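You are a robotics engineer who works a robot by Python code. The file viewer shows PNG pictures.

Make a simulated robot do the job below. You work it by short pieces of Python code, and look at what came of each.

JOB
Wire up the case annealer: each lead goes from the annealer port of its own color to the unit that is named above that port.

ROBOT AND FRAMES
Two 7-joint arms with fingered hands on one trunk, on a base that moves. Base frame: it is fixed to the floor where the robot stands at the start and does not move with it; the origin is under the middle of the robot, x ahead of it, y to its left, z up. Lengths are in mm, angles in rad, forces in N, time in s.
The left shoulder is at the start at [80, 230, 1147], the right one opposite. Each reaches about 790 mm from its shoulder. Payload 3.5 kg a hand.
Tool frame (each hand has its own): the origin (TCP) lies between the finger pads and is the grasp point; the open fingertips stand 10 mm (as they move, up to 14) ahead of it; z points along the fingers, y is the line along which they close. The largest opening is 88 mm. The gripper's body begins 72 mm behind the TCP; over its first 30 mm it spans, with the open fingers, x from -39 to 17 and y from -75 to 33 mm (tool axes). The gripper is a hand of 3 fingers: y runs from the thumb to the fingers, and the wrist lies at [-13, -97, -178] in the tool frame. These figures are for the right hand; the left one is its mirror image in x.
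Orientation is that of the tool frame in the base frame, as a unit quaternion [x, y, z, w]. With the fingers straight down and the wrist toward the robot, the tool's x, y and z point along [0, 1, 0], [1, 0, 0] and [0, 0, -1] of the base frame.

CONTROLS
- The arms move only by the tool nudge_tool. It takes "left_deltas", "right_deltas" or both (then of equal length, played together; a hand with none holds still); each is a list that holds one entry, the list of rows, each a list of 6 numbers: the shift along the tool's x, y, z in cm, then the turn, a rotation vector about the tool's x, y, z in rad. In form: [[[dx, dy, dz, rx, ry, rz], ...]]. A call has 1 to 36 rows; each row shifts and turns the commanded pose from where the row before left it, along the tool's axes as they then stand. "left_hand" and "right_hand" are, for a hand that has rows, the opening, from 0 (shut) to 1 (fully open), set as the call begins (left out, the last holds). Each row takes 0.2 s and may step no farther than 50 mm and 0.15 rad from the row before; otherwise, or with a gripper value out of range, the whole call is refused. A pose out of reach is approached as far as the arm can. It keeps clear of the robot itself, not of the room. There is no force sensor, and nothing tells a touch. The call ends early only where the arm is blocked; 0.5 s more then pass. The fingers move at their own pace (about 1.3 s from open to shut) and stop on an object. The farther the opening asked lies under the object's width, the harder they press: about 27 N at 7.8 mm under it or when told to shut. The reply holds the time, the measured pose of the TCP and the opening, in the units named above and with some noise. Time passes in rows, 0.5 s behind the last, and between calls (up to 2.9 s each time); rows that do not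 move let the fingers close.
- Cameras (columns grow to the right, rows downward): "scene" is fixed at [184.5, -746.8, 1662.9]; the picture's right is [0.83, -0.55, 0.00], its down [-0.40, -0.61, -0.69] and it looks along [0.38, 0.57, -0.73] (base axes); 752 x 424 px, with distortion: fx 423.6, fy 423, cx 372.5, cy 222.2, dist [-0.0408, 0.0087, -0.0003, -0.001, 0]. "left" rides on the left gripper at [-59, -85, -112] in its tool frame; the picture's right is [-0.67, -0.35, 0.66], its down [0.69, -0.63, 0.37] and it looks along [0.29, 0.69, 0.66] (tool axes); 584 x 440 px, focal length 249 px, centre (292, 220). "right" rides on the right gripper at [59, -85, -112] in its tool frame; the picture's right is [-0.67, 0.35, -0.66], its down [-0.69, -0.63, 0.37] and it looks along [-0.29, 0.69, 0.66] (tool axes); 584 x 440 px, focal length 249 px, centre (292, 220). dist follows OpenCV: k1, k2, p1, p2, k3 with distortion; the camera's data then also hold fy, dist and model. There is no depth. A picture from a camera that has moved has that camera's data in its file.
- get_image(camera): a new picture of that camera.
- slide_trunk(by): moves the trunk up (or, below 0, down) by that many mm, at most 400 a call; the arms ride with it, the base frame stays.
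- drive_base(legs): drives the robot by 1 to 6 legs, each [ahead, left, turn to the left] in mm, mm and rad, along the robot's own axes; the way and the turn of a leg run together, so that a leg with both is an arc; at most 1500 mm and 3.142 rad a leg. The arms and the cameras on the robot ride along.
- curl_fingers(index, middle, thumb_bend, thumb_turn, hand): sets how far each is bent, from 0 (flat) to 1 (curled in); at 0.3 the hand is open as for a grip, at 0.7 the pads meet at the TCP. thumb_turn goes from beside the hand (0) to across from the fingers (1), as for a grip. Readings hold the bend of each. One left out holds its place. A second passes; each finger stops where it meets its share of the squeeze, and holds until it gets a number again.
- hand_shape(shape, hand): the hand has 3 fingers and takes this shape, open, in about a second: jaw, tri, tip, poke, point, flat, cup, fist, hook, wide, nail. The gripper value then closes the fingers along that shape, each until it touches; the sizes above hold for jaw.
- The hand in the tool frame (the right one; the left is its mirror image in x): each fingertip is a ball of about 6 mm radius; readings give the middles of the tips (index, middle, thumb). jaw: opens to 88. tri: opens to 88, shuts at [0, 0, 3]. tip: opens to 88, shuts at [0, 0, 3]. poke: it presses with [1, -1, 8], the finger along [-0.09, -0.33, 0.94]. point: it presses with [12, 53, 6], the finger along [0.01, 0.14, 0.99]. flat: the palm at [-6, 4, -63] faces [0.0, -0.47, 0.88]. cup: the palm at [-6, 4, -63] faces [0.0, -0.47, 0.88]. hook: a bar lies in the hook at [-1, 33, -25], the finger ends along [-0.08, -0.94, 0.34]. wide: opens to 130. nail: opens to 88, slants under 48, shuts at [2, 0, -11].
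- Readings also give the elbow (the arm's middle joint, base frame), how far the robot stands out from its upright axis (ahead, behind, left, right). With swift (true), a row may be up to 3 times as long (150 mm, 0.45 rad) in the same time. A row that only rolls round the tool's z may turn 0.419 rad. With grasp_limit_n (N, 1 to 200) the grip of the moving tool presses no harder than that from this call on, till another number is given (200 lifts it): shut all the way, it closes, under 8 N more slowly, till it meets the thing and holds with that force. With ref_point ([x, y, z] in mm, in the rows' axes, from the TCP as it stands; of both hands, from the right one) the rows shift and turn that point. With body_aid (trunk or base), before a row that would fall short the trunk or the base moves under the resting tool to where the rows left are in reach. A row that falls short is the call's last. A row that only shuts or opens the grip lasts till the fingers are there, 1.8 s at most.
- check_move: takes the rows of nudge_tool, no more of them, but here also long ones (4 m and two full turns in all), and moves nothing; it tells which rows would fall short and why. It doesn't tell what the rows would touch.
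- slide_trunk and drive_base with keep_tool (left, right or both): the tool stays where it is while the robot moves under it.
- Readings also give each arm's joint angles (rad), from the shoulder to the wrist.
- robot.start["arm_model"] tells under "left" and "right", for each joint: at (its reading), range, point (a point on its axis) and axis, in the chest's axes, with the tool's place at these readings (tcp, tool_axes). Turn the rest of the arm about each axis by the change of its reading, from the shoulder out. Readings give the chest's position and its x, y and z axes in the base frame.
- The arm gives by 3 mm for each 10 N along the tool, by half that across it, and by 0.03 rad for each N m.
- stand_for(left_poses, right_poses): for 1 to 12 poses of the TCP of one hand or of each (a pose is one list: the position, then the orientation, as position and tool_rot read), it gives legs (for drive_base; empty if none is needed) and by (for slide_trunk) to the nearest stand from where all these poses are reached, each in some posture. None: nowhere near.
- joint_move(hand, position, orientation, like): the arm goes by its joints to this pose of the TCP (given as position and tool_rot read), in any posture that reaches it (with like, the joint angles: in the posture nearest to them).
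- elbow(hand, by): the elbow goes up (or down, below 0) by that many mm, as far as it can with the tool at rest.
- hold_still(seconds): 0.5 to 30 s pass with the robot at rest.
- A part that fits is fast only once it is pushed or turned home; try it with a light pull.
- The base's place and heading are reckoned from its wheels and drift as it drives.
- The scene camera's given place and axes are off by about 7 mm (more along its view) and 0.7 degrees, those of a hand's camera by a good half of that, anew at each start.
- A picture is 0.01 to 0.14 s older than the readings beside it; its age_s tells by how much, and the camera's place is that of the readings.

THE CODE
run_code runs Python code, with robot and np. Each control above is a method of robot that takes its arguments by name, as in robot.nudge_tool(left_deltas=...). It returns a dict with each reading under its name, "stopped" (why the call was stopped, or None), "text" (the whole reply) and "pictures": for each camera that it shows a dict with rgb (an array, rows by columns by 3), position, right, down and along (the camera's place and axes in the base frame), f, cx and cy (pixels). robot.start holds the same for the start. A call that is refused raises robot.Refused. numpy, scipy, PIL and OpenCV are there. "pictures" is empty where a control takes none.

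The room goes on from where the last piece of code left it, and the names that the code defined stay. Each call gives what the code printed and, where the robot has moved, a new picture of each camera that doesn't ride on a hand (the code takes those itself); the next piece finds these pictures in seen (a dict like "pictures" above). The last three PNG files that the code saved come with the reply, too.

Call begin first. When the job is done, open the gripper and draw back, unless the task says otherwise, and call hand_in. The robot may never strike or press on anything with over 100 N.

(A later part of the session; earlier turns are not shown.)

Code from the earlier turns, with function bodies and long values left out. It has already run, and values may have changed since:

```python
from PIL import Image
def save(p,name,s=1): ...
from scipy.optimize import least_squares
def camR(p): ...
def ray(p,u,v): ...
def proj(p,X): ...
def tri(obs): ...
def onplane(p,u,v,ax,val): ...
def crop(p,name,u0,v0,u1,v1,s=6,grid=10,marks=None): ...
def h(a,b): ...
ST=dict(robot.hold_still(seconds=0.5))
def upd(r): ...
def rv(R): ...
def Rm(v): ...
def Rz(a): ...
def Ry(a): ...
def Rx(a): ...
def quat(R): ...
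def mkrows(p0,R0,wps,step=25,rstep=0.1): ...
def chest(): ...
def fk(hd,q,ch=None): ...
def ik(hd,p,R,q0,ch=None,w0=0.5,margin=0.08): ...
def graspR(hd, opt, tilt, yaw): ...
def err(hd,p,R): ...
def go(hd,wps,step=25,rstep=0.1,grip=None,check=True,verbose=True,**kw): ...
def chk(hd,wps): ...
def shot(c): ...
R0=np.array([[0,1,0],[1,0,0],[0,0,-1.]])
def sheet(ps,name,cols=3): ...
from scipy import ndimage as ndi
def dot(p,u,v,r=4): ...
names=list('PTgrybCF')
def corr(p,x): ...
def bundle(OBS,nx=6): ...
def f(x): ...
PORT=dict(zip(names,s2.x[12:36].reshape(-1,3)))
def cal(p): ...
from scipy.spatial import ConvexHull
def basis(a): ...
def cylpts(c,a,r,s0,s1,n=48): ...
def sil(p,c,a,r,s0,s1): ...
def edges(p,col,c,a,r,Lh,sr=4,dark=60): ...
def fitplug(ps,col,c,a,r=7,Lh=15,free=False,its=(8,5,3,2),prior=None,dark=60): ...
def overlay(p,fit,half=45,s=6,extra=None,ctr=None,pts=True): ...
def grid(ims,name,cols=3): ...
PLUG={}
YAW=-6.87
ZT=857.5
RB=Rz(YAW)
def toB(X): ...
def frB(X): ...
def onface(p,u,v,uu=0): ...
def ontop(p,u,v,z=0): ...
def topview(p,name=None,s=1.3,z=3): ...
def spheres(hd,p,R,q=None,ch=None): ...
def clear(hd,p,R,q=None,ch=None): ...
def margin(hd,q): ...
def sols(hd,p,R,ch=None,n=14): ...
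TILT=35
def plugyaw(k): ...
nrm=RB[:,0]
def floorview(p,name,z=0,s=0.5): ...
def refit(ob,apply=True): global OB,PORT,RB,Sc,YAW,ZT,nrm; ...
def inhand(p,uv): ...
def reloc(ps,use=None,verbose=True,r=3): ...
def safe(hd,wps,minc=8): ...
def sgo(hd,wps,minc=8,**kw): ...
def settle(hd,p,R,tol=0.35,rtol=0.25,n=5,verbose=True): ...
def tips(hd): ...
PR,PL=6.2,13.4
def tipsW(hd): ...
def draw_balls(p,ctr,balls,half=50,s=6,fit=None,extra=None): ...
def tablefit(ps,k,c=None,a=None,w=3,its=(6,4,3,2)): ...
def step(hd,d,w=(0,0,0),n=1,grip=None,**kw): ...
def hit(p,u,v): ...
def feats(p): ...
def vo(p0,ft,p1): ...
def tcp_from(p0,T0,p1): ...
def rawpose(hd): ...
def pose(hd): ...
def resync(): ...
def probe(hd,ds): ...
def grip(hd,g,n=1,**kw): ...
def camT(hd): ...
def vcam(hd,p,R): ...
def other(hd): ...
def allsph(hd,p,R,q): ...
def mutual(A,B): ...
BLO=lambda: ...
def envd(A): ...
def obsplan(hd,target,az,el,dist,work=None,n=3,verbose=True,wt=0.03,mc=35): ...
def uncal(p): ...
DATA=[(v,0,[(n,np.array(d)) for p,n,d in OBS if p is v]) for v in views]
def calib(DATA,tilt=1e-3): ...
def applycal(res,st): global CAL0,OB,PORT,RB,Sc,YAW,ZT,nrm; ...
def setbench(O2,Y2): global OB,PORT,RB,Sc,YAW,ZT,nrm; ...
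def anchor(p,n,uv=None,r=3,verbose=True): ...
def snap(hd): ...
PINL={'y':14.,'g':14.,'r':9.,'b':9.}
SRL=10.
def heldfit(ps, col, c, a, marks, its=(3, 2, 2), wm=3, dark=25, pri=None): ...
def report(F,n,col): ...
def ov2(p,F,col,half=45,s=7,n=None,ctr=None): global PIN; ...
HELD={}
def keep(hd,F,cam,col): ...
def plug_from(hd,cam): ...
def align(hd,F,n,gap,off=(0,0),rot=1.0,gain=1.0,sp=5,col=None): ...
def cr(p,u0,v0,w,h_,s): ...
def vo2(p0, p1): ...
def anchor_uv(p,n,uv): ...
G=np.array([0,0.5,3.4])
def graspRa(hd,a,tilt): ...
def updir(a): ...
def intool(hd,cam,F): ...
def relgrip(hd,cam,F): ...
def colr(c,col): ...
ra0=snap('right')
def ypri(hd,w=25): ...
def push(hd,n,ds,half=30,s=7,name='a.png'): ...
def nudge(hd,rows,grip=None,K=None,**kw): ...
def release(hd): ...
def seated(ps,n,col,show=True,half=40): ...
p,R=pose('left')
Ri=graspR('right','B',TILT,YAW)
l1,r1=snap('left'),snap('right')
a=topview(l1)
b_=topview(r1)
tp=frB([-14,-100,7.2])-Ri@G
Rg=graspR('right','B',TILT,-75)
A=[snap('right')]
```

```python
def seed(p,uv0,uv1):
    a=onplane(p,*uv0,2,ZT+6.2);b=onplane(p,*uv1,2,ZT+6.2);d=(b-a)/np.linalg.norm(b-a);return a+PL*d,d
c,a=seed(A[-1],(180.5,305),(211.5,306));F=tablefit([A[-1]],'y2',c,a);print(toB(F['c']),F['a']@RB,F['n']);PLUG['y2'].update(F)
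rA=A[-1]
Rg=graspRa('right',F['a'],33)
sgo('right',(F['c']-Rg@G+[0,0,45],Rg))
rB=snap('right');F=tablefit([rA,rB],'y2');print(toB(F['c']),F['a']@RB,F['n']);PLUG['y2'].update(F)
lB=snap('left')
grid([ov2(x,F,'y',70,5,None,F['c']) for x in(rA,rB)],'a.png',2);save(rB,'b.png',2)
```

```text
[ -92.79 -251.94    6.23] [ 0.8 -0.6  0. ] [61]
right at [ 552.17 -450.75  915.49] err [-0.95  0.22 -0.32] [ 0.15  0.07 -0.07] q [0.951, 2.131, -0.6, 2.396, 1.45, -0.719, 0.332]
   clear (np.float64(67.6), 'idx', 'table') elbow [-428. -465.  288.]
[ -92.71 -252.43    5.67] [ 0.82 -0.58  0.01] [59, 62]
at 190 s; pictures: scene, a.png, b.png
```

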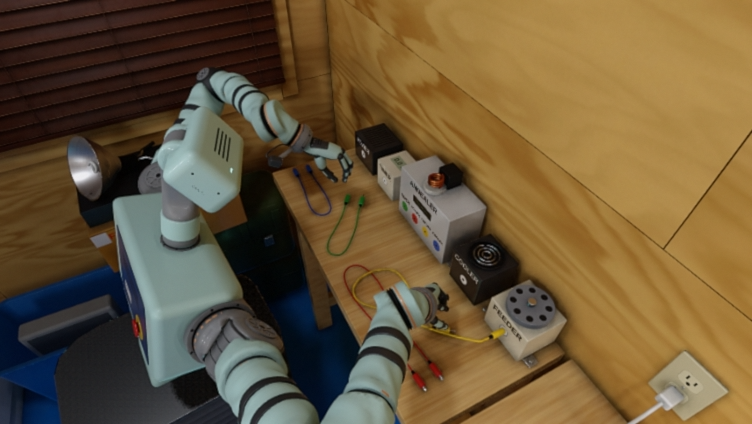

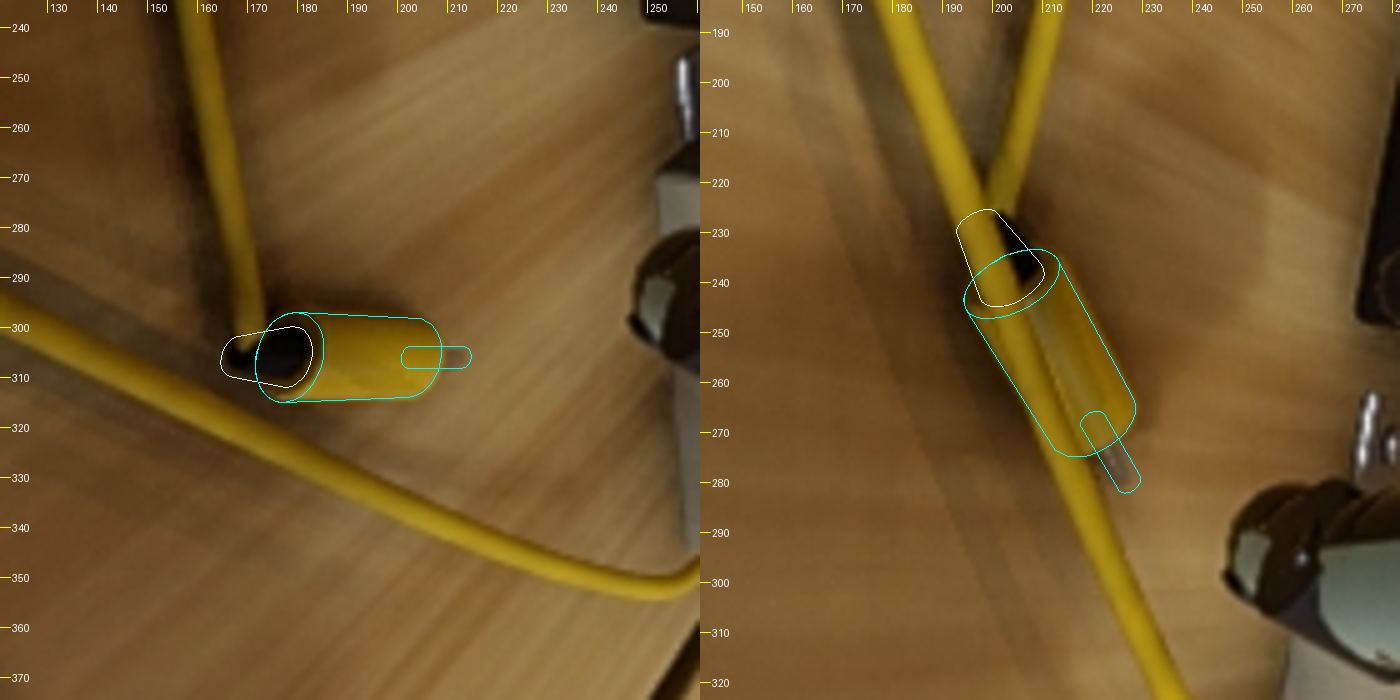

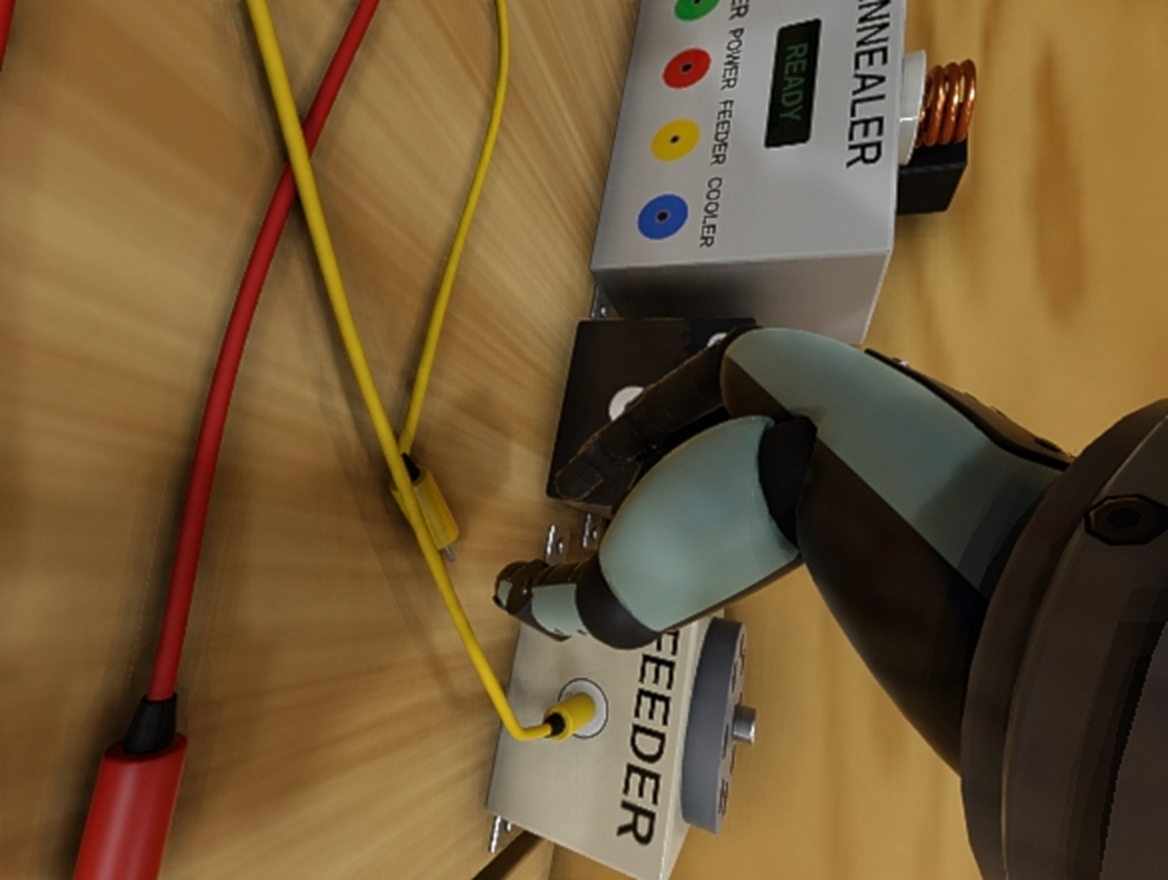

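```python
def curve3(pa,ca,pb,cb):
    cb=np.array(cb,float);t=np.linspace(0,len(cb)-1,300);cb=np.stack([np.interp(t,np.arange(len(cb)),cb[:,i]) for i in(0,1)],1);out=[]
    for u in ca:
        best=min((tri([(pa,*u),(pb,*w)]) for w in cb),key=lambda r:np.abs(r[1]).sum());out.append(best[0])
    return np.array(out)
X=curve3(rA,[(126,297),(150,309),(170,320),(190,331),(210,341),(230,348),(250,352)],rB,[(130,0),(150,85),(180,184),(200,234),(218,276),(236,322),(250,352),(260,367)])
side=np.cross([0,0,1],F['a']);print(np.c_[(X-F['c'])@F['a'],(X-F['c'])@side,X[:,2]-ZT])
```

```text
[[-57.86   5.18   7.06]
 [-41.46  -0.85  10.38]
 [-27.39  -6.9   15.17]
 [-11.91 -13.56  20.98]
 [  6.24 -20.7   26.65]
 [ 30.26 -27.75  30.84]
 [ 58.63 -33.72  35.78]]
at 190 s; pictures: none, as the robot has not moved
```

```python
Rg=graspRa('right',F['a']*[1,1,0],33);side=np.cross([0,0,1],F['a']);c=F['c'].copy();c[2]=ZT+6.2
tp=c-Rg@G-1.0*F['a']
go('right',[(tp+14*side+[0,0,40],Rg),(tp+14*side+[0,0,17],Rg),(tp-2*side+[0,0,16],Rg),(tp+[0,0,5],Rg)],grip=22/88,step=6)
rC=snap('right');F2=tablefit([rC],'y2');print(toB(F2['c']),F2['a']@RB,F2['n'],F2['res']);relgrip('right',rC,F2);print(toB(tipsW('right')))
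grid([ov2(rC,F2,'y',70,7,None,F['c'])],'a.png',1);save(rC,'b.png',2)
```

```text
right at [ 550.43 -450.64  874.87] err [0.04 0.24 0.26] [ 0.09 -0.06  0.01] q [0.88, 2.079, -0.661, 2.423, 1.206, -0.668, 0.449]
[ -92.65 -253.59    6.2 ] [ 0.77 -0.64  0.  ] [32] 0.12453487910160277
plug in tool [ 0.85 -0.68  8.73] [-0.84 -0.08  0.54] | pinch rel plug: along -2.6 side -0.4 above 5.4 each [5.5 5.3]
[[ -84.8  -239.05   11.49]
 [-109.47 -245.54   51.66]
 [-104.55 -266.85   11.36]]
at 193 s; pictures: scene, a.png, b.png
```

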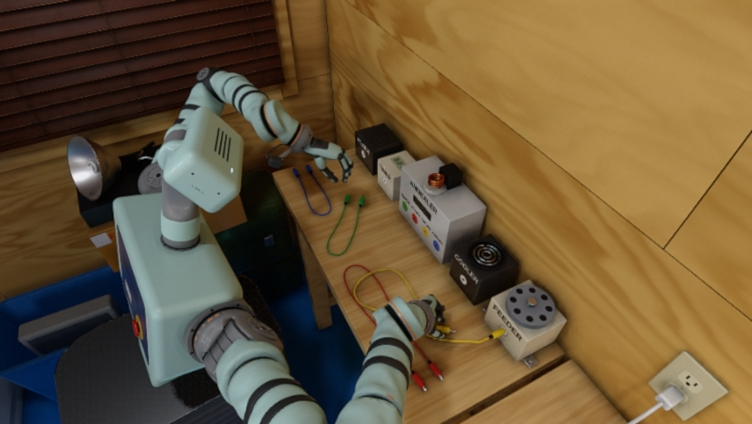

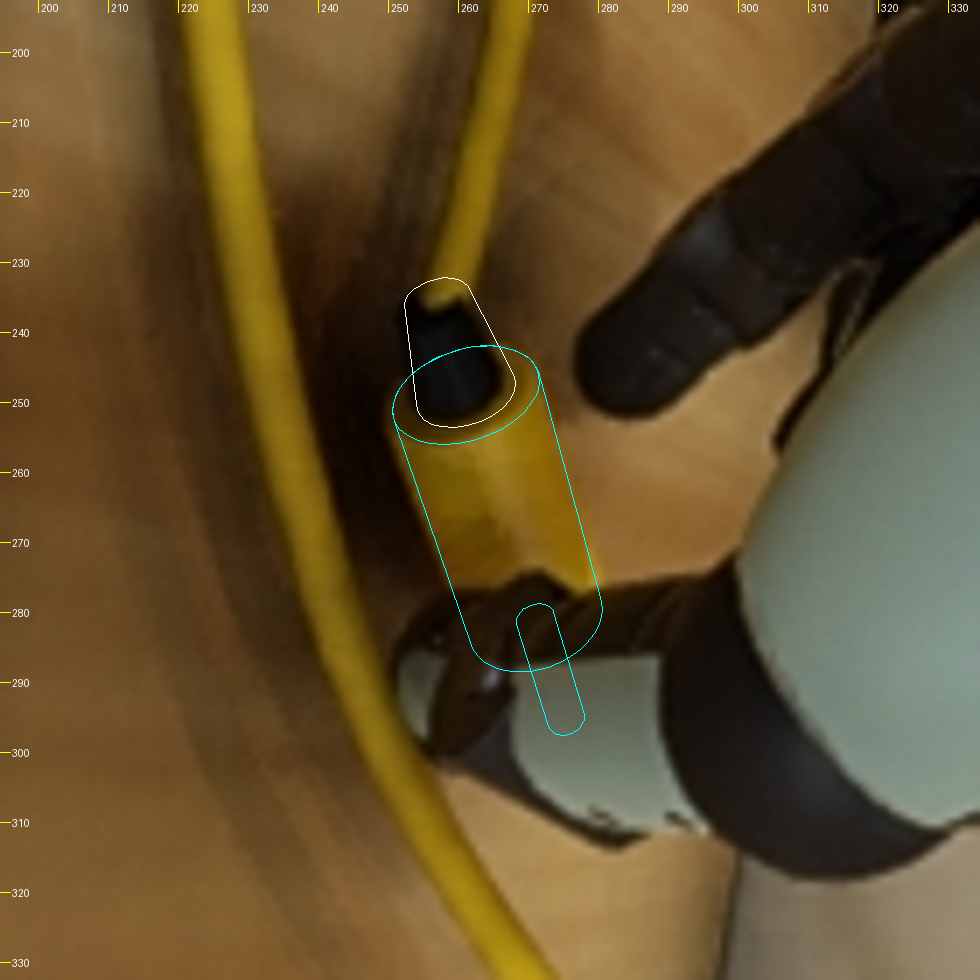

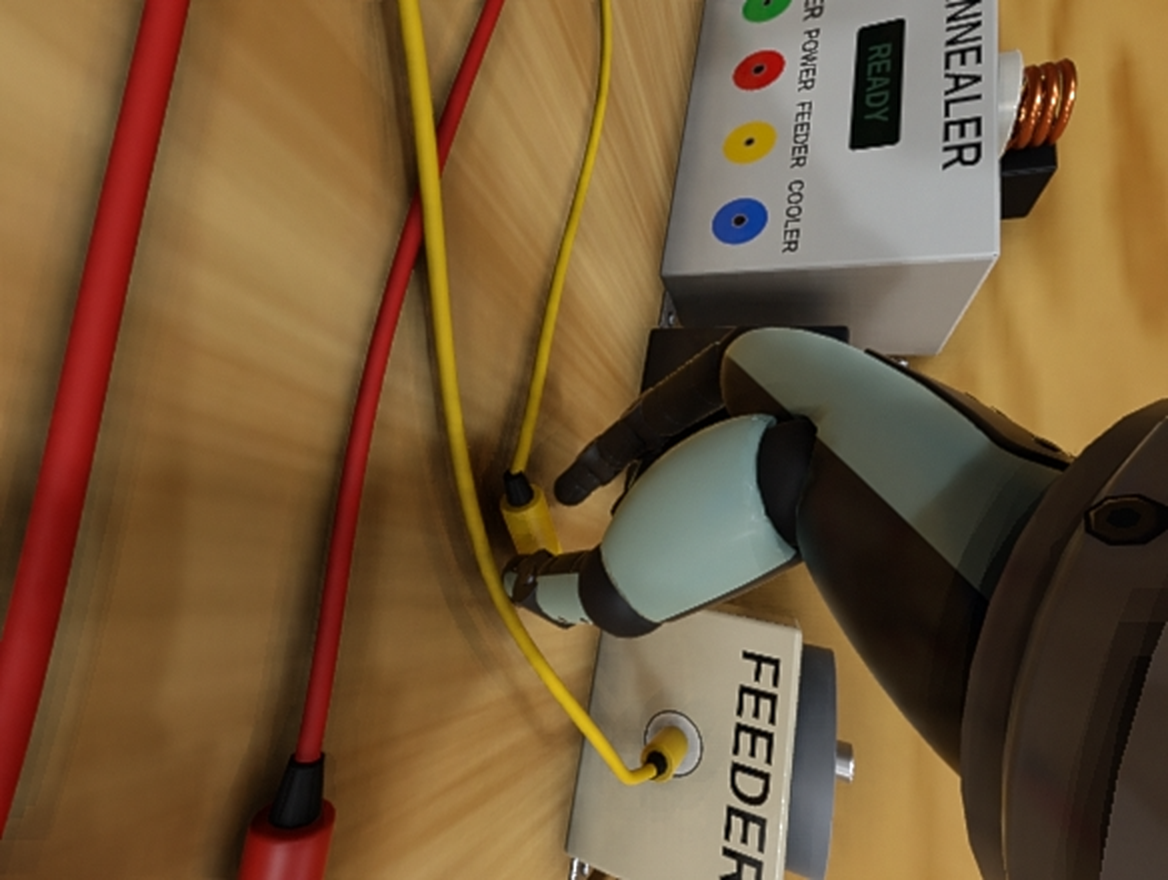

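```python
def workposes(hd,n,tilt=33):
    Ri=graspR(hd,'B',tilt,YAW);return [(PORT[n]-d*nrm-Ri@G,Ri) for d in(14,50)]
wY=workposes('right','y')
ws=[obsplan('left',PORT['y']-20*nrm,az,el,ds,wY) for az,el,ds in((20,20,140),(30,25,140),(15,35,140))]
for p,R in ws:print(safe('left',[(p+[-20,20,60],R),(p,R)]))
print(chk('right',[(pose('right')[0]+[0,0,50],pose('right')[1]),wY[1],wY[0]])['text'])
```

```text
obs left tcpB [-38.  26. 178.] camB [-133.  108.   96.] want [-65.  99.  88.] px [517.  59.] env 33.0 mut 34.0 q [ 1.7   0.9  -1.23  2.1  -0.16 -0.81  0.64] turn 98.0 z [ 0.96 -0.25  0.09]
obs left tcpB [-60. 127.  47.] camB [-163.   81.  145.] want [-83.  85.  99.] px [487.  61.] env 33.0 mut 87.0 q [ 1.96  0.98 -1.37  2.06  1.39 -1.57  2.03] turn 29.0 z [ 0.17 -0.1  -0.98]
obs left tcpB [-121.   45.   57.] camB [-56.  92. 183.] want [-50.  86. 120.] px [388.  80.] env 33.0 mut 35.0 q [ 1.7   0.8  -1.06  1.55  2.53 -1.58  2.13] turn 101.0 z [-0.66 -0.68 -0.3 ]
True
True
True
every row is in reach
right fingertips at the last pose, as now bent (base frame): [[659.0, -218.0, 902.0], [640.0, -236.0, 943.0], [655.0, -253.0, 902.0]]
at 193 s; pictures: scene
```

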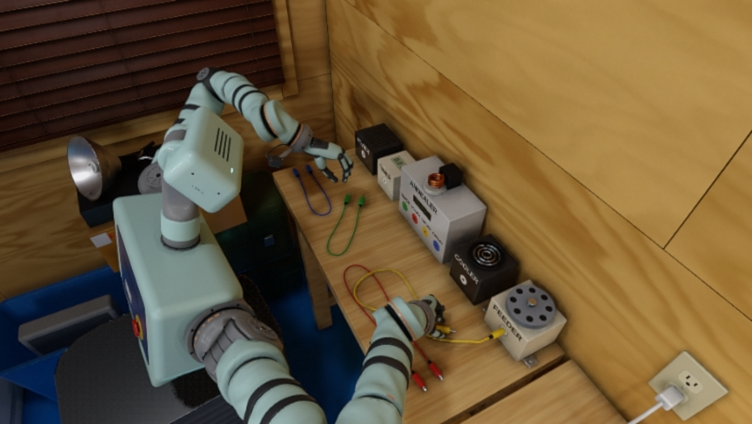

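```python
p,R=ws[2];sgo('left',[(p+[-20,20,60],R),(p,R)])
def closeup(hd,down,force=20):
    step(hd,[0,0,-down],n=3,K=0);print('lag z',(pose(hd)[0]-rawpose(hd)[0])[2]);a=snap(hd)
    grip(hd,0.0,grasp_limit_n=force);upd(robot.hold_still(seconds=0.8));b=snap(hd);print(ST[hd+'_grip_width'],tips(hd)[[0,2]].ravel())
    step(hd,[0,0,14],n=3,K=0);c=snap(hd);print(ST[hd+'_grip_width'],tips(hd)[[0,2]].ravel())
    u0=245 if hd=='right' else 279
    ims=[cr(x,u0,225,60,70,7) for x in(a,b,c)]
    for im in ims:im[::70]=255;im[:,::70]=255
    grid(ims,'a.png',3);return c
rC=snap('right');F2=tablefit([rC],'y2');relgrip('right',rC,F2)
g1=closeup('right',8.2)
```

```text
left at [ 557.84 -154.13  917.96] err [ 1.41  0.56 -0.05] [-0.07 -0.3  -0.15] q [1.899, 0.881, -1.34, 1.581, 2.665, -1.374, 1.965]
   clear (np.float64(33.4), 'mid', 'table') elbow [-255.  408.  199.]
plug in tool [ 0.87 -0.69  8.8 ] [-0.84 -0.08  0.54] | pinch rel plug: along -2.6 side -0.4 above 5.5 each [5.6 5.4]
lag z -2.425464041573832
width 12.5 tips [[0.6, 14.7, 3.6], [-8.1, -3.4, -39.9], [0.3, -12.1, 1.9]]
2.2 [-0.1 11.8  4.8  0.2 -7.2  1.5]
0.4 [ 3.7  9.8  5.3 -1.4 -9.4  3.4]
at 202 s; pictures: scene, a.png
```

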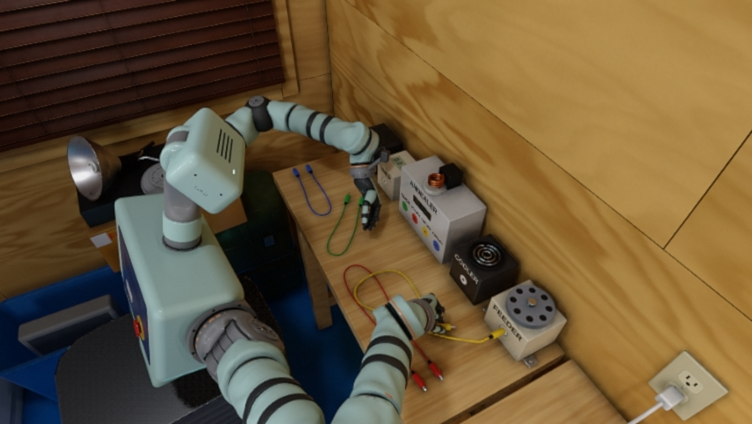

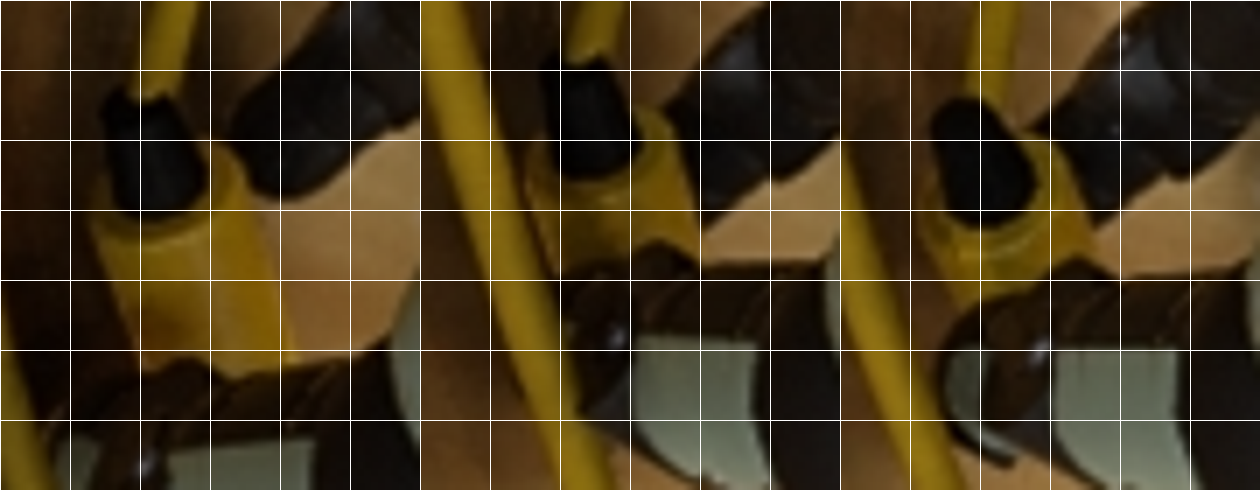

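```python
g2=snap('right');upd(robot.hold_still(seconds=0.5));print(ST['right_grip_width'],tips('right'));g3=snap('right');l3=snap('left')
ims=[cr(x,245,225,60,70,7) for x in(g1,g2,g3)]
for im in ims:im[::70]=255;im[:,::70]=255
grid(ims,'a.png',3);save(l3,'b.png',2)
```

```text
0.4 [[ -0.4  10.6   5.2]
 [ -7.   -1.5 -49.9]
 [ -1.6  -9.6   3.4]]
at 202 s; pictures: scene, a.png, b.png
```

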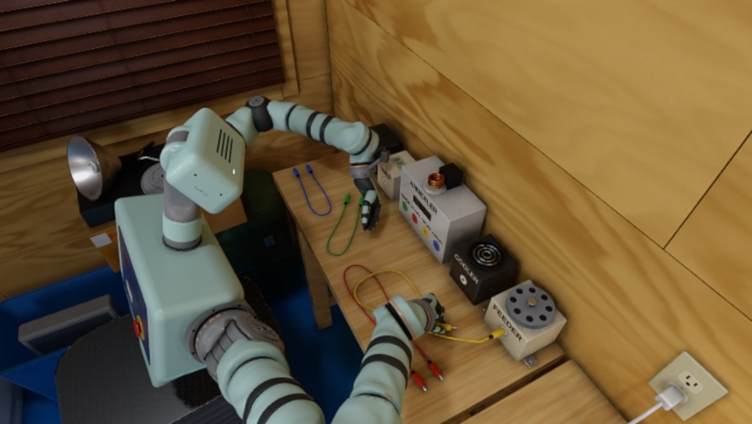

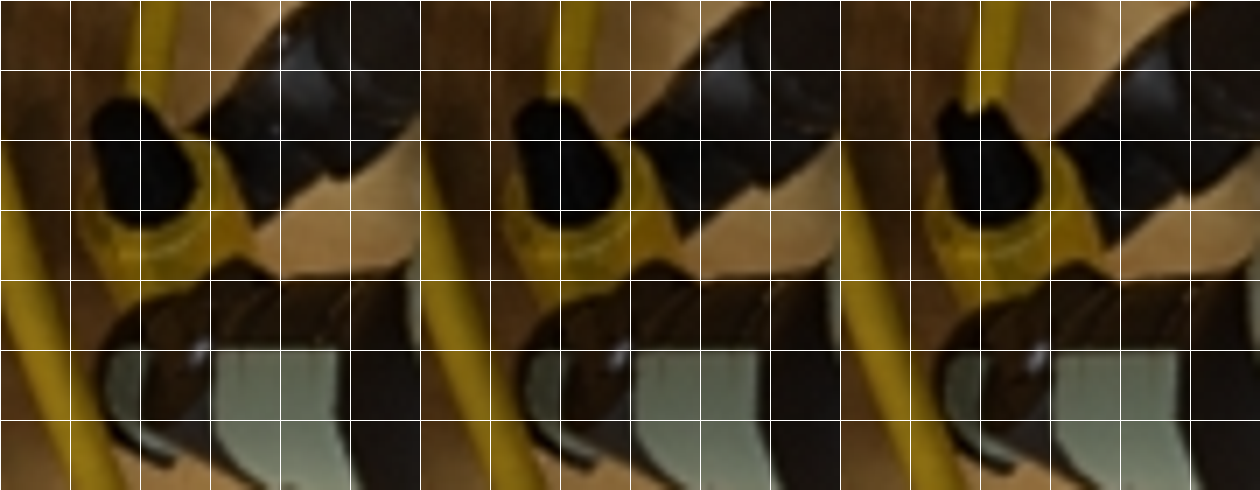

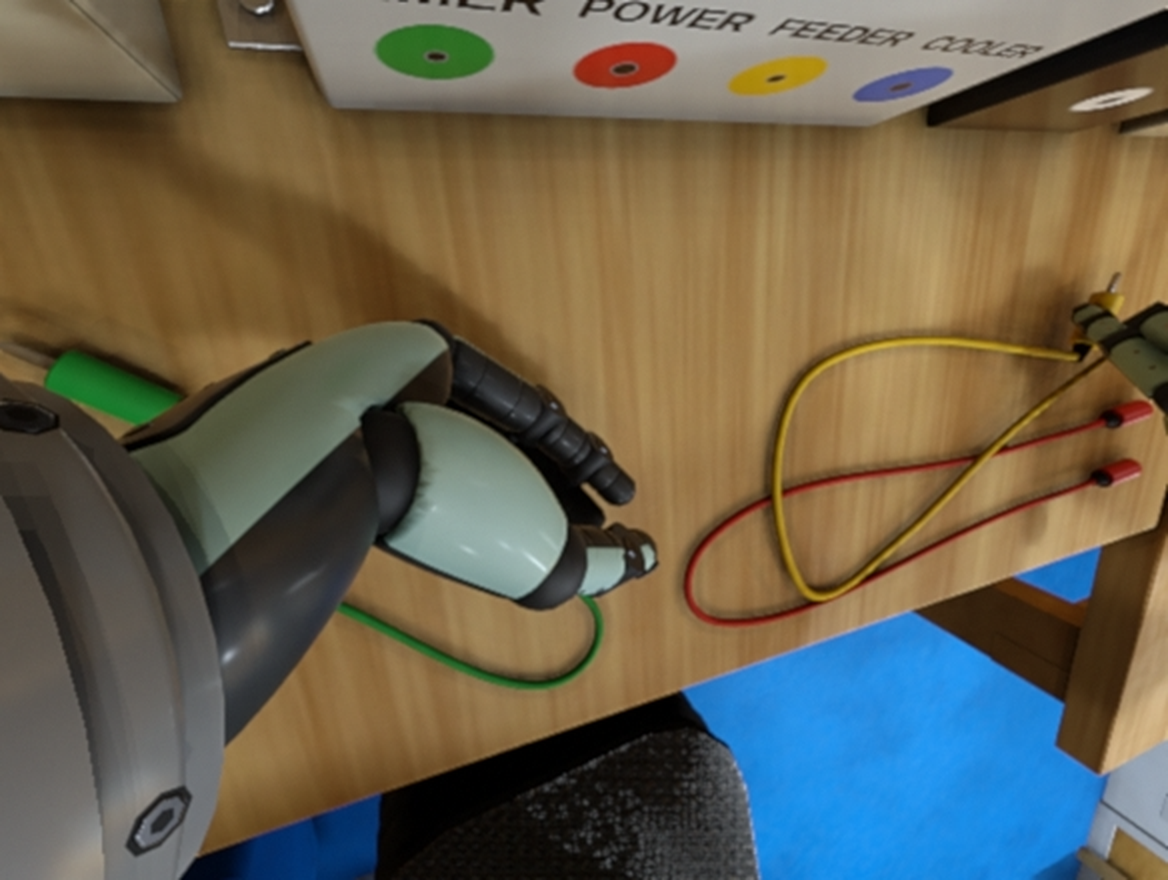

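```python
Ri=graspR('right','B',33,YAW)
p,R=pose('right')
sgo('right',[(p+[5,10,20],R),(frB([-55,-150,42]),graspR('right','B',33,-25)),(PORT['y']-52*nrm-Ri@G,Ri)],step=14,rstep=0.06)
def look(hd,n,half=40,s=9,gap=25):
    o=other(hd);a,b=snap(o),snap(hd);print(ST[hd+'_grip_width'],tips(hd)[[0,2]].ravel());reloc([a,b])
    u,v=proj(a,PORT[n]-(gap/2+20)*nrm).astype(int);H=int(half+gap*0.6)
    crop(a,'a.png',u-H,v-H,u+H,v+H,int(900/2/H),5)
    u0=240 if hd=='right' else 264;crop(b,'b.png',u0,220,u0+80,330,9,5);return a,b
l1,r1=look('right','y')
```

```text
right at [ 618.27 -230.11  903.92] err [-0.5  -0.91  0.03] [-0.15  0.04 -0.08] q [1.36, 1.161, -0.696, 2.136, 1.62, -1.283, -0.009]
   clear (np.float64(53.2), 'mid', 'A') elbow [-229. -385.  118.]
0.7 [ 1.9  9.4  4.9 -1.6 -9.6  3.4]
[('l', 'g', [0.2, 1.8]), ('l', 'r', [0.7, 1.4]), ('l', 'y', [-1.2, 1.2]), ('l', 'b', [-1.8, 1.1]), ('l', 'C', [-1.9, 0.8]), ('r', 'b', [-1.9, 2.1])]
at 206 s; pictures: scene, a.png, b.png
```

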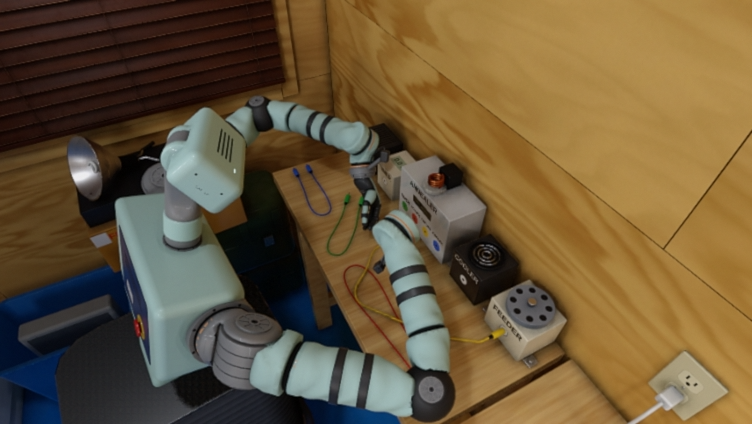

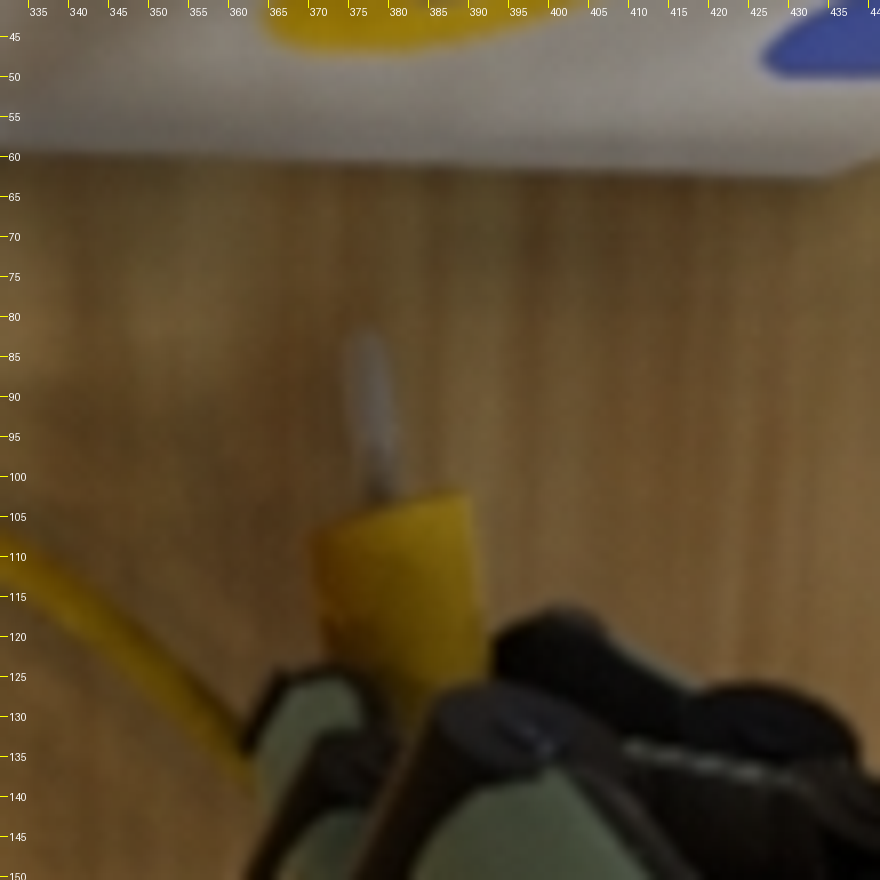

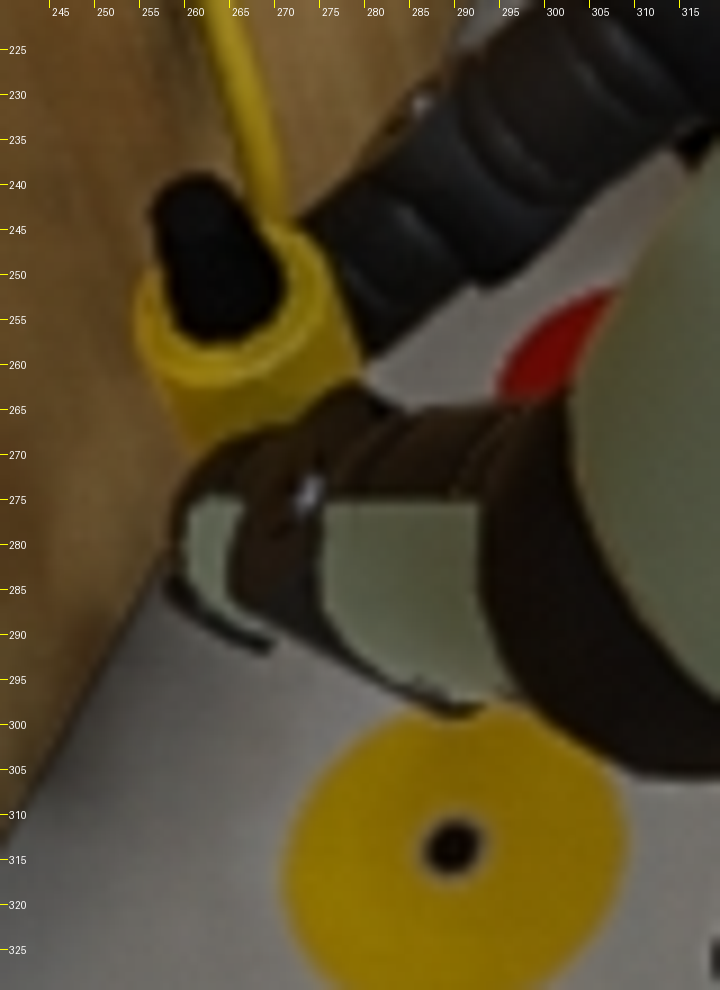

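```python
la,ra=anchor(l1,'y'),anchor(r1,'y')
c0=pose('right')[0]+pose('right')[1]@G
Fn=heldfit([la,ra],'y',c0,nrm,[(0,PL+14,377.4,81.3),(0,PL,379.8,105.5),(1,-PL-SRL,261.7,243.5),(1,-PL,265.3,253.2)])
report(Fn,'y','y');keep('right',Fn,ra,'y');relgrip('right',ra,Fn)
grid([ov2(x,Fn,'y',50,7,'y',Fn['c']+15*nrm) for x in(la,ra)],'c.png',2)
align('right',Fn,'y',10)
l1,r1=look('right','y',gap=10)
```

```text
anchor left y [388.31  38.86] shift [ 0.44 -0.45  0.54]
anchor right y [289.82 313.71] shift [0.09 0.31 0.59]
marks only [-49.29 -24.33  38.18] [ 0.99  0.13 -0.09] | fit [-49.52 -23.82  37.75] [ 0.99  0.12 -0.05] [54, 29] 0.2 mark res [-0.   0.4  0.  -0.3 -2.  -2.3 -0.6 -0.8]
tip rel hole [-22.36   4.5   -3.63] yaw 7.0 pitch -2.9
plug in tool [-0.66 -0.3   6.33] [-0.8   0.12  0.58]
plug in tool [-0.66 -0.3   6.33] [-0.8   0.12  0.58] | pinch rel plug: along -1.9 side 0.4 above 1.3 each [-0.3  2.9]
move [11.81 -0.68  2.04] turn [ 0.   -2.9  -6.98]
0.7 [ 2.   8.7  4.1 -1.6 -9.6  3.4]
[('l', 'g', [-0.3, -0.8]), ('l', 'r', [-1.9, -0.8]), ('l', 'y', [-1.6, -1.2]), ('l', 'b', [-1.9, -1.2]), ('r', 'T', [0.1, 0.7]), ('r', 'b', [2.0, -1.7])]
at 208 s; pictures: scene, c.png, a.png, b.png
```

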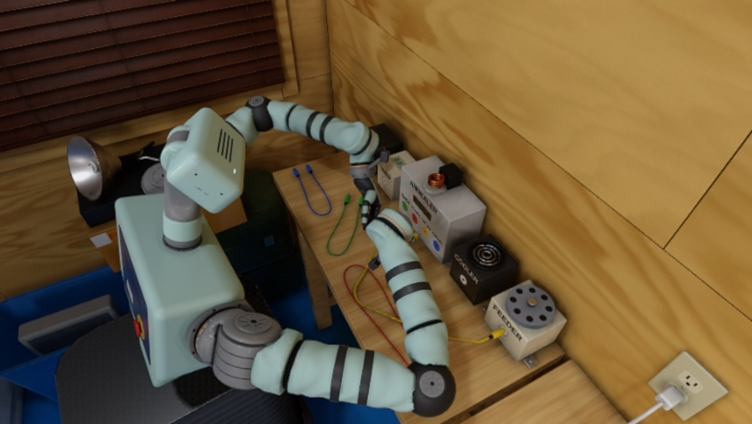

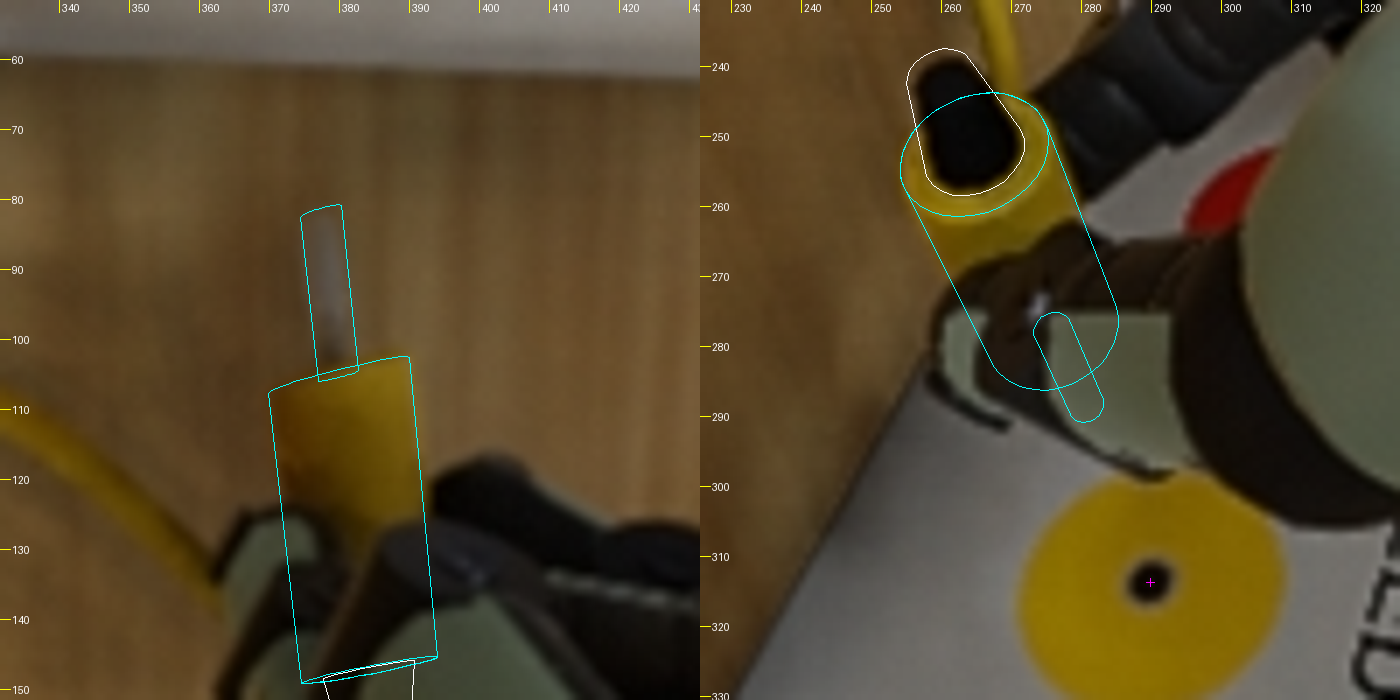

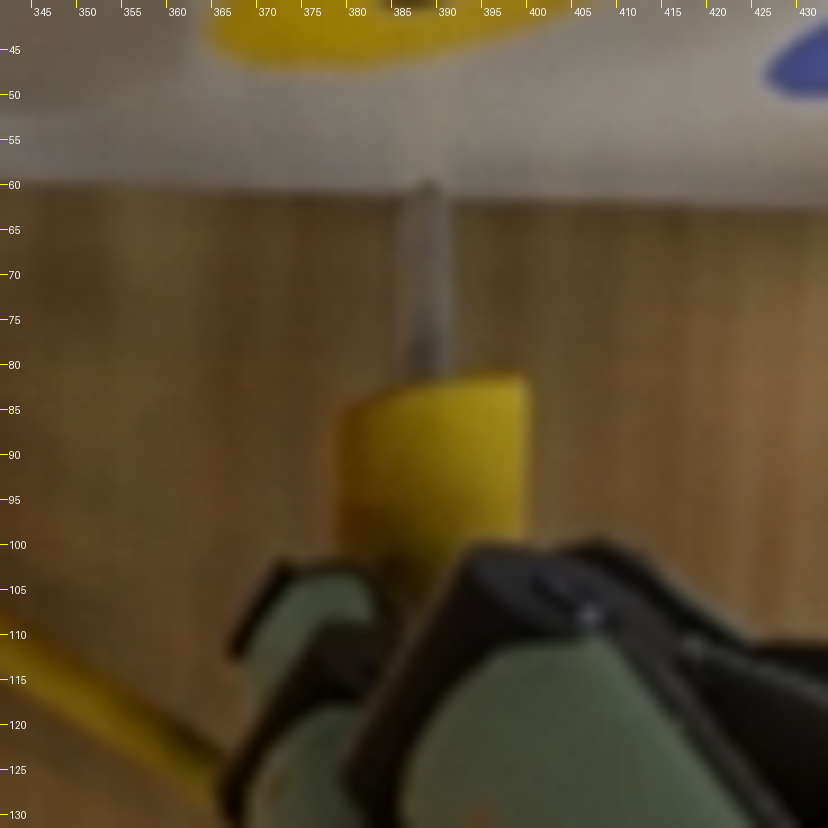

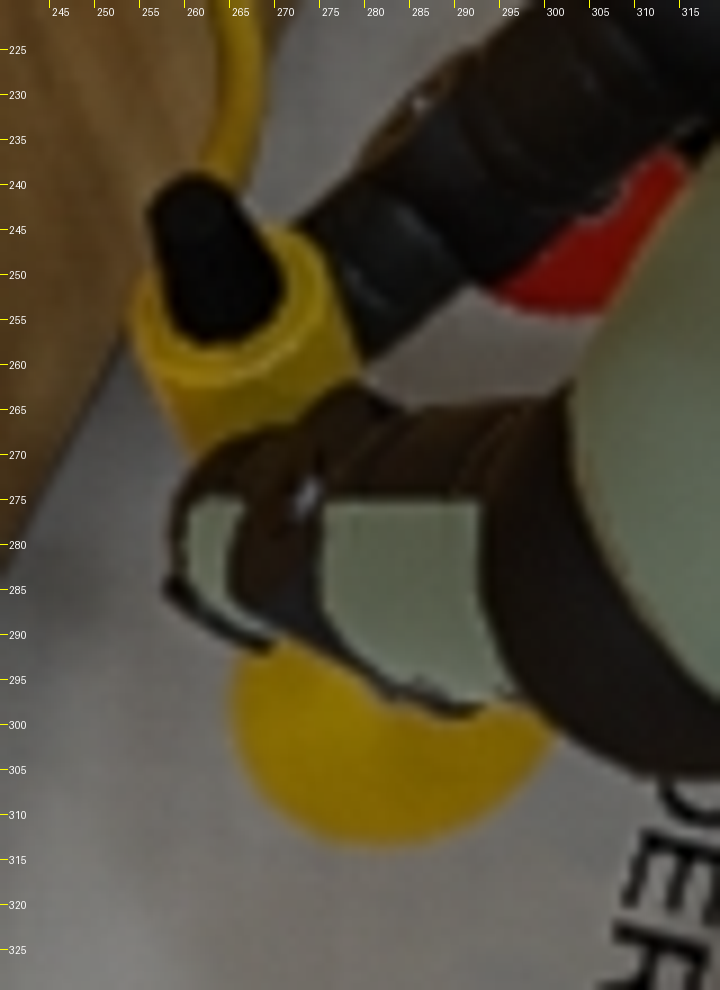

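```python
SRL=8.7
DR={n:(13. if n in'gryb' else 11.) for n in names}
def discpts(p,n,sr=5):
    t=np.linspace(0,2*np.pi,90,endpoint=False);E=np.outer(np.cos(t),RB[:,1])+np.outer(np.sin(t),RB[:,2]);q=proj(p,PORT[n]+DR[n]*E)
    tg=np.roll(q,-1,0)-np.roll(q,1,0);nn=np.stack([tg[:,1],-tg[:,0]],1);nn/=np.linalg.norm(nn,axis=1)[:,None];nn*=np.sign(((q-q.mean(0))*nn).sum(1))[:,None]
    img=p['rgb'].astype(float);ks=np.arange(-sr-3,sr+3.01,.25);out=[]
    for qq,m in zip(q,nn):
        s=qq+np.outer(ks,m)
        if s.min()<0 or s[:,0].max()>583 or s[:,1].max()>439:continue
        pr=np.stack([ndi.map_coordinates(img[...,i],[s[:,1],s[:,0]],order=1) for i in range(3)],1);sat=1-pr.min(1)/(pr.max(1)+5);g=pr.mean(1)
        if n in'gryb':
            c=[i for i in range(10,len(ks)-11) if colr(pr[i-8],n)>0.9 and sat[i+9]<0.3 and g[i+9]>40]
            if not c:continue
            i=c[len(c)//2];ci,co=pr[i-8],pr[i+9];w=(pr[i-8:i+10]-ci)@(co-ci)/((co-ci)@(co-ci));k=np.argmax(w>.5)
            if k==0:continue
            out.append(qq+m*(ks[i-9+k]+.25*(.5-w[k-1])/(w[k]-w[k-1])))
        else:
            if n in'TF':sc=np.array([min(g[i-7],g[i+7])-g[i] if sat[i-7]<.3 else -99 for i in range(8,len(ks)-8)]);th=6
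            else:sc=np.array([g[i-4]-g[i+4] if sat[i-7]<.3 and g[i-7]>2*g[i+7] and g[i-7]>55 else -99 for i in range(8,len(ks)-8)]);th=15
            i=np.argmax(sc)
            if sc[i]>th and 0<i<len(sc)-1:out.append(qq+m*ks[i+8])
    return np.array(out).reshape(-1,2)
def discanchor(p,n,free=False,verbose=True):
    d=PORT[n]-p['position'];_,u,v=basis(d);x=np.zeros(3);t=np.linspace(0,2*np.pi,120,endpoint=False);E=np.outer(np.cos(t),RB[:,1])+np.outer(np.sin(t),RB[:,2])
    cam=lambda x:dict(p,position=p['position']+x[0]*u+x[1]*v)
    for sr in(5,3):
        e=discpts(cam(x),n,sr)
        if len(e)<8:print('disc: too few',len(e));return p
        def f(x):
            q=proj(cam(x),PORT[n]+(DR[n]+(x[2] if free else 0))*E);eq=ConvexHull(q).equations;return np.r_[(e@eq[:,:2].T+eq[:,2]).max(1),x*.05]
        s=least_squares(f,x,loss='cauchy',f_scale=.4);x=s.x
    q=cam(x)
    if verbose:print('disc',p['cam'],n,len(e),'res',np.median(np.abs(s.fun)).round(2),'shift',(q['position']-p['position'])@RB,'hole px',proj(q,PORT[n]),'r',DR[n]+x[2])
    return q
discanchor(ra,'y',True);discanchor(la,'y',True)
for n in'grb':discanchor(la,n,True)
for n in'bC':discanchor(rB,n,True);discanchor(rA,n,True)
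discanchor(ra0 if False else cal(DATA[-1][0]),'F',True)
```

```text
disc right y 77 res 0.05 shift [-0.13  0.2  -0.07] hole px [289.85 314.08] r 13.740132356158464
disc left y 90 res 0.13 shift [-0.26 -0.01 -0.1 ] hole px [388.41  38.28] r 13.662753003561226
disc left g 89 res 0.05 shift [-0.17  0.69 -0.15] hole px [218.59  26.95] r 13.801084279933871
disc left r 90 res 0.07 shift [-0.19  0.28 -0.2 ] hole px [312.69  33.22] r 13.767343332495262
disc left b 90 res 0.08 shift [-0.31 -0.15  0.05] hole px [450.66  42.52] r 13.753411692510811
disc right b 90 res 0.05 shift [ 0.63 -0.34  1.04] hole px [330.71 107.92] r 13.803841208930594
disc right b 90 res 0.03 shift [0.2  0.49 0.66] hole px [273.17  69.52] r 13.851135495681033
disc right C 39 res 0.2 shift [ 0.48 -0.56  0.91] hole px [315.29 203.79] r 11.738429567488708
disc right C 90 res 0.1 shift [ 0.28 -0.49  0.81] hole px [278.45 197.77] r 11.399695625962996
disc right F 90 res 0.12 shift [-0.75  0.82 -0.88] hole px [294.43 315.65] r 11.636813600476367
at 208 s; pictures: none, as the robot has not moved
```

```python
DR={n:(13.78 if n in'gryb' else 11.64 if n in'TF' else 11.4) for n in names}
la,ra=discanchor(l1,'y'),discanchor(r1,'y')
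Fh=plug_from('right',ra)
Fn=heldfit([la,ra],'y',Fh['c'],Fh['a'],[(0,PL+14,389.0,59.6),(0,PL,389.3,83.8),(1,-PL-SRL,261.2,243.3),(1,-PL,264.9,253.2)])
report(Fn,'y','y');keep('right',Fn,ra,'y')
align('right',Fn,'y',2.5,rot=0.7)
def look(hd,n,half=36,gap=25):
    o=other(hd);a,b=snap(o),snap(hd);print(ST[hd+'_grip_width'],tips(hd)[[0,2]].ravel())
    a,b=discanchor(a,n),discanchor(b,n)
    q=proj(a,np.array([PORT[n]+4*nrm,PORT[n]-(gap+50)*nrm]));lo=(q.min(0)-18).astype(int);hi=(q.max(0)+18).astype(int)
    crop(a,'a.png',lo[0],lo[1],hi[0],hi[1],int(1000/(hi-lo).max()),5,proj(a,PORT[n]))
    u0=240 if hd=='right' else 264;crop(b,'b.png',u0,220,u0+80,330,9,5,proj(b,PORT[n]))
    if hd in HELD:
        F=plug_from(hd,b);col=HELD[hd]['col'];report(F,n,col);print('predicted in observer: tip',proj(a,F['c']+(PL+PINL[col])*F['a']),'base',proj(a,F['c']+PL*F['a']),'end',proj(a,F['c']-(PL+SRL)*F['a']),'| own: end',proj(b,F['c']-(PL+SRL)*F['a']),'rear',proj(b,F['c']-PL*F['a']))
    return a,b
la,ra=look('right','y',gap=2)
```

```text
disc left y 90 res 0.18 shift [-0.96 -0.92  0.37] hole px [388.43  38.31] r 13.78
disc right y 45 res 0.04 shift [-0.47  0.39 -0.73] hole px [283.95 294.58] r 13.78
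marks only [-38.   -26.52  40.01] [ 1.   -0.02 -0.05] | fit [-38.52 -26.5   40.61] [ 1.   -0.01 -0.03] [53, 26] 0.14 mark res [ 0.9  0.   0.1  0.9 -0.1  0.1  0.1 -0.2]
tip rel hole [-11.13  -1.67  -0.16] yaw -0.4 pitch -1.6
plug in tool [-0.64 -0.82  6.23] [-0.79  0.12  0.61]
move [ 8.52  1.54 -0.45] turn [-0.   -1.13  0.25]
0.7 [ 2.   8.7  4.1 -1.6 -9.6  3.4]
disc left y 78 res 0.1 shift [-0.99 -0.99  0.41] hole px [388.05  38.21] r 13.78
disc right y 38 res 0.05 shift [-0.09 -0.12 -0.35] hole px [280.29 290.9 ] r 13.78
tip rel hole [-3.26 -0.23  0.15] yaw 0.1 pitch -0.6
predicted in observer: tip [388.35  44.4 ] base [387.81  70.44] end [386.56 131.08] | own: end [261.1 243.4] rear [264.97 253.03]
at 209 s; pictures: scene, a.png, b.png
```

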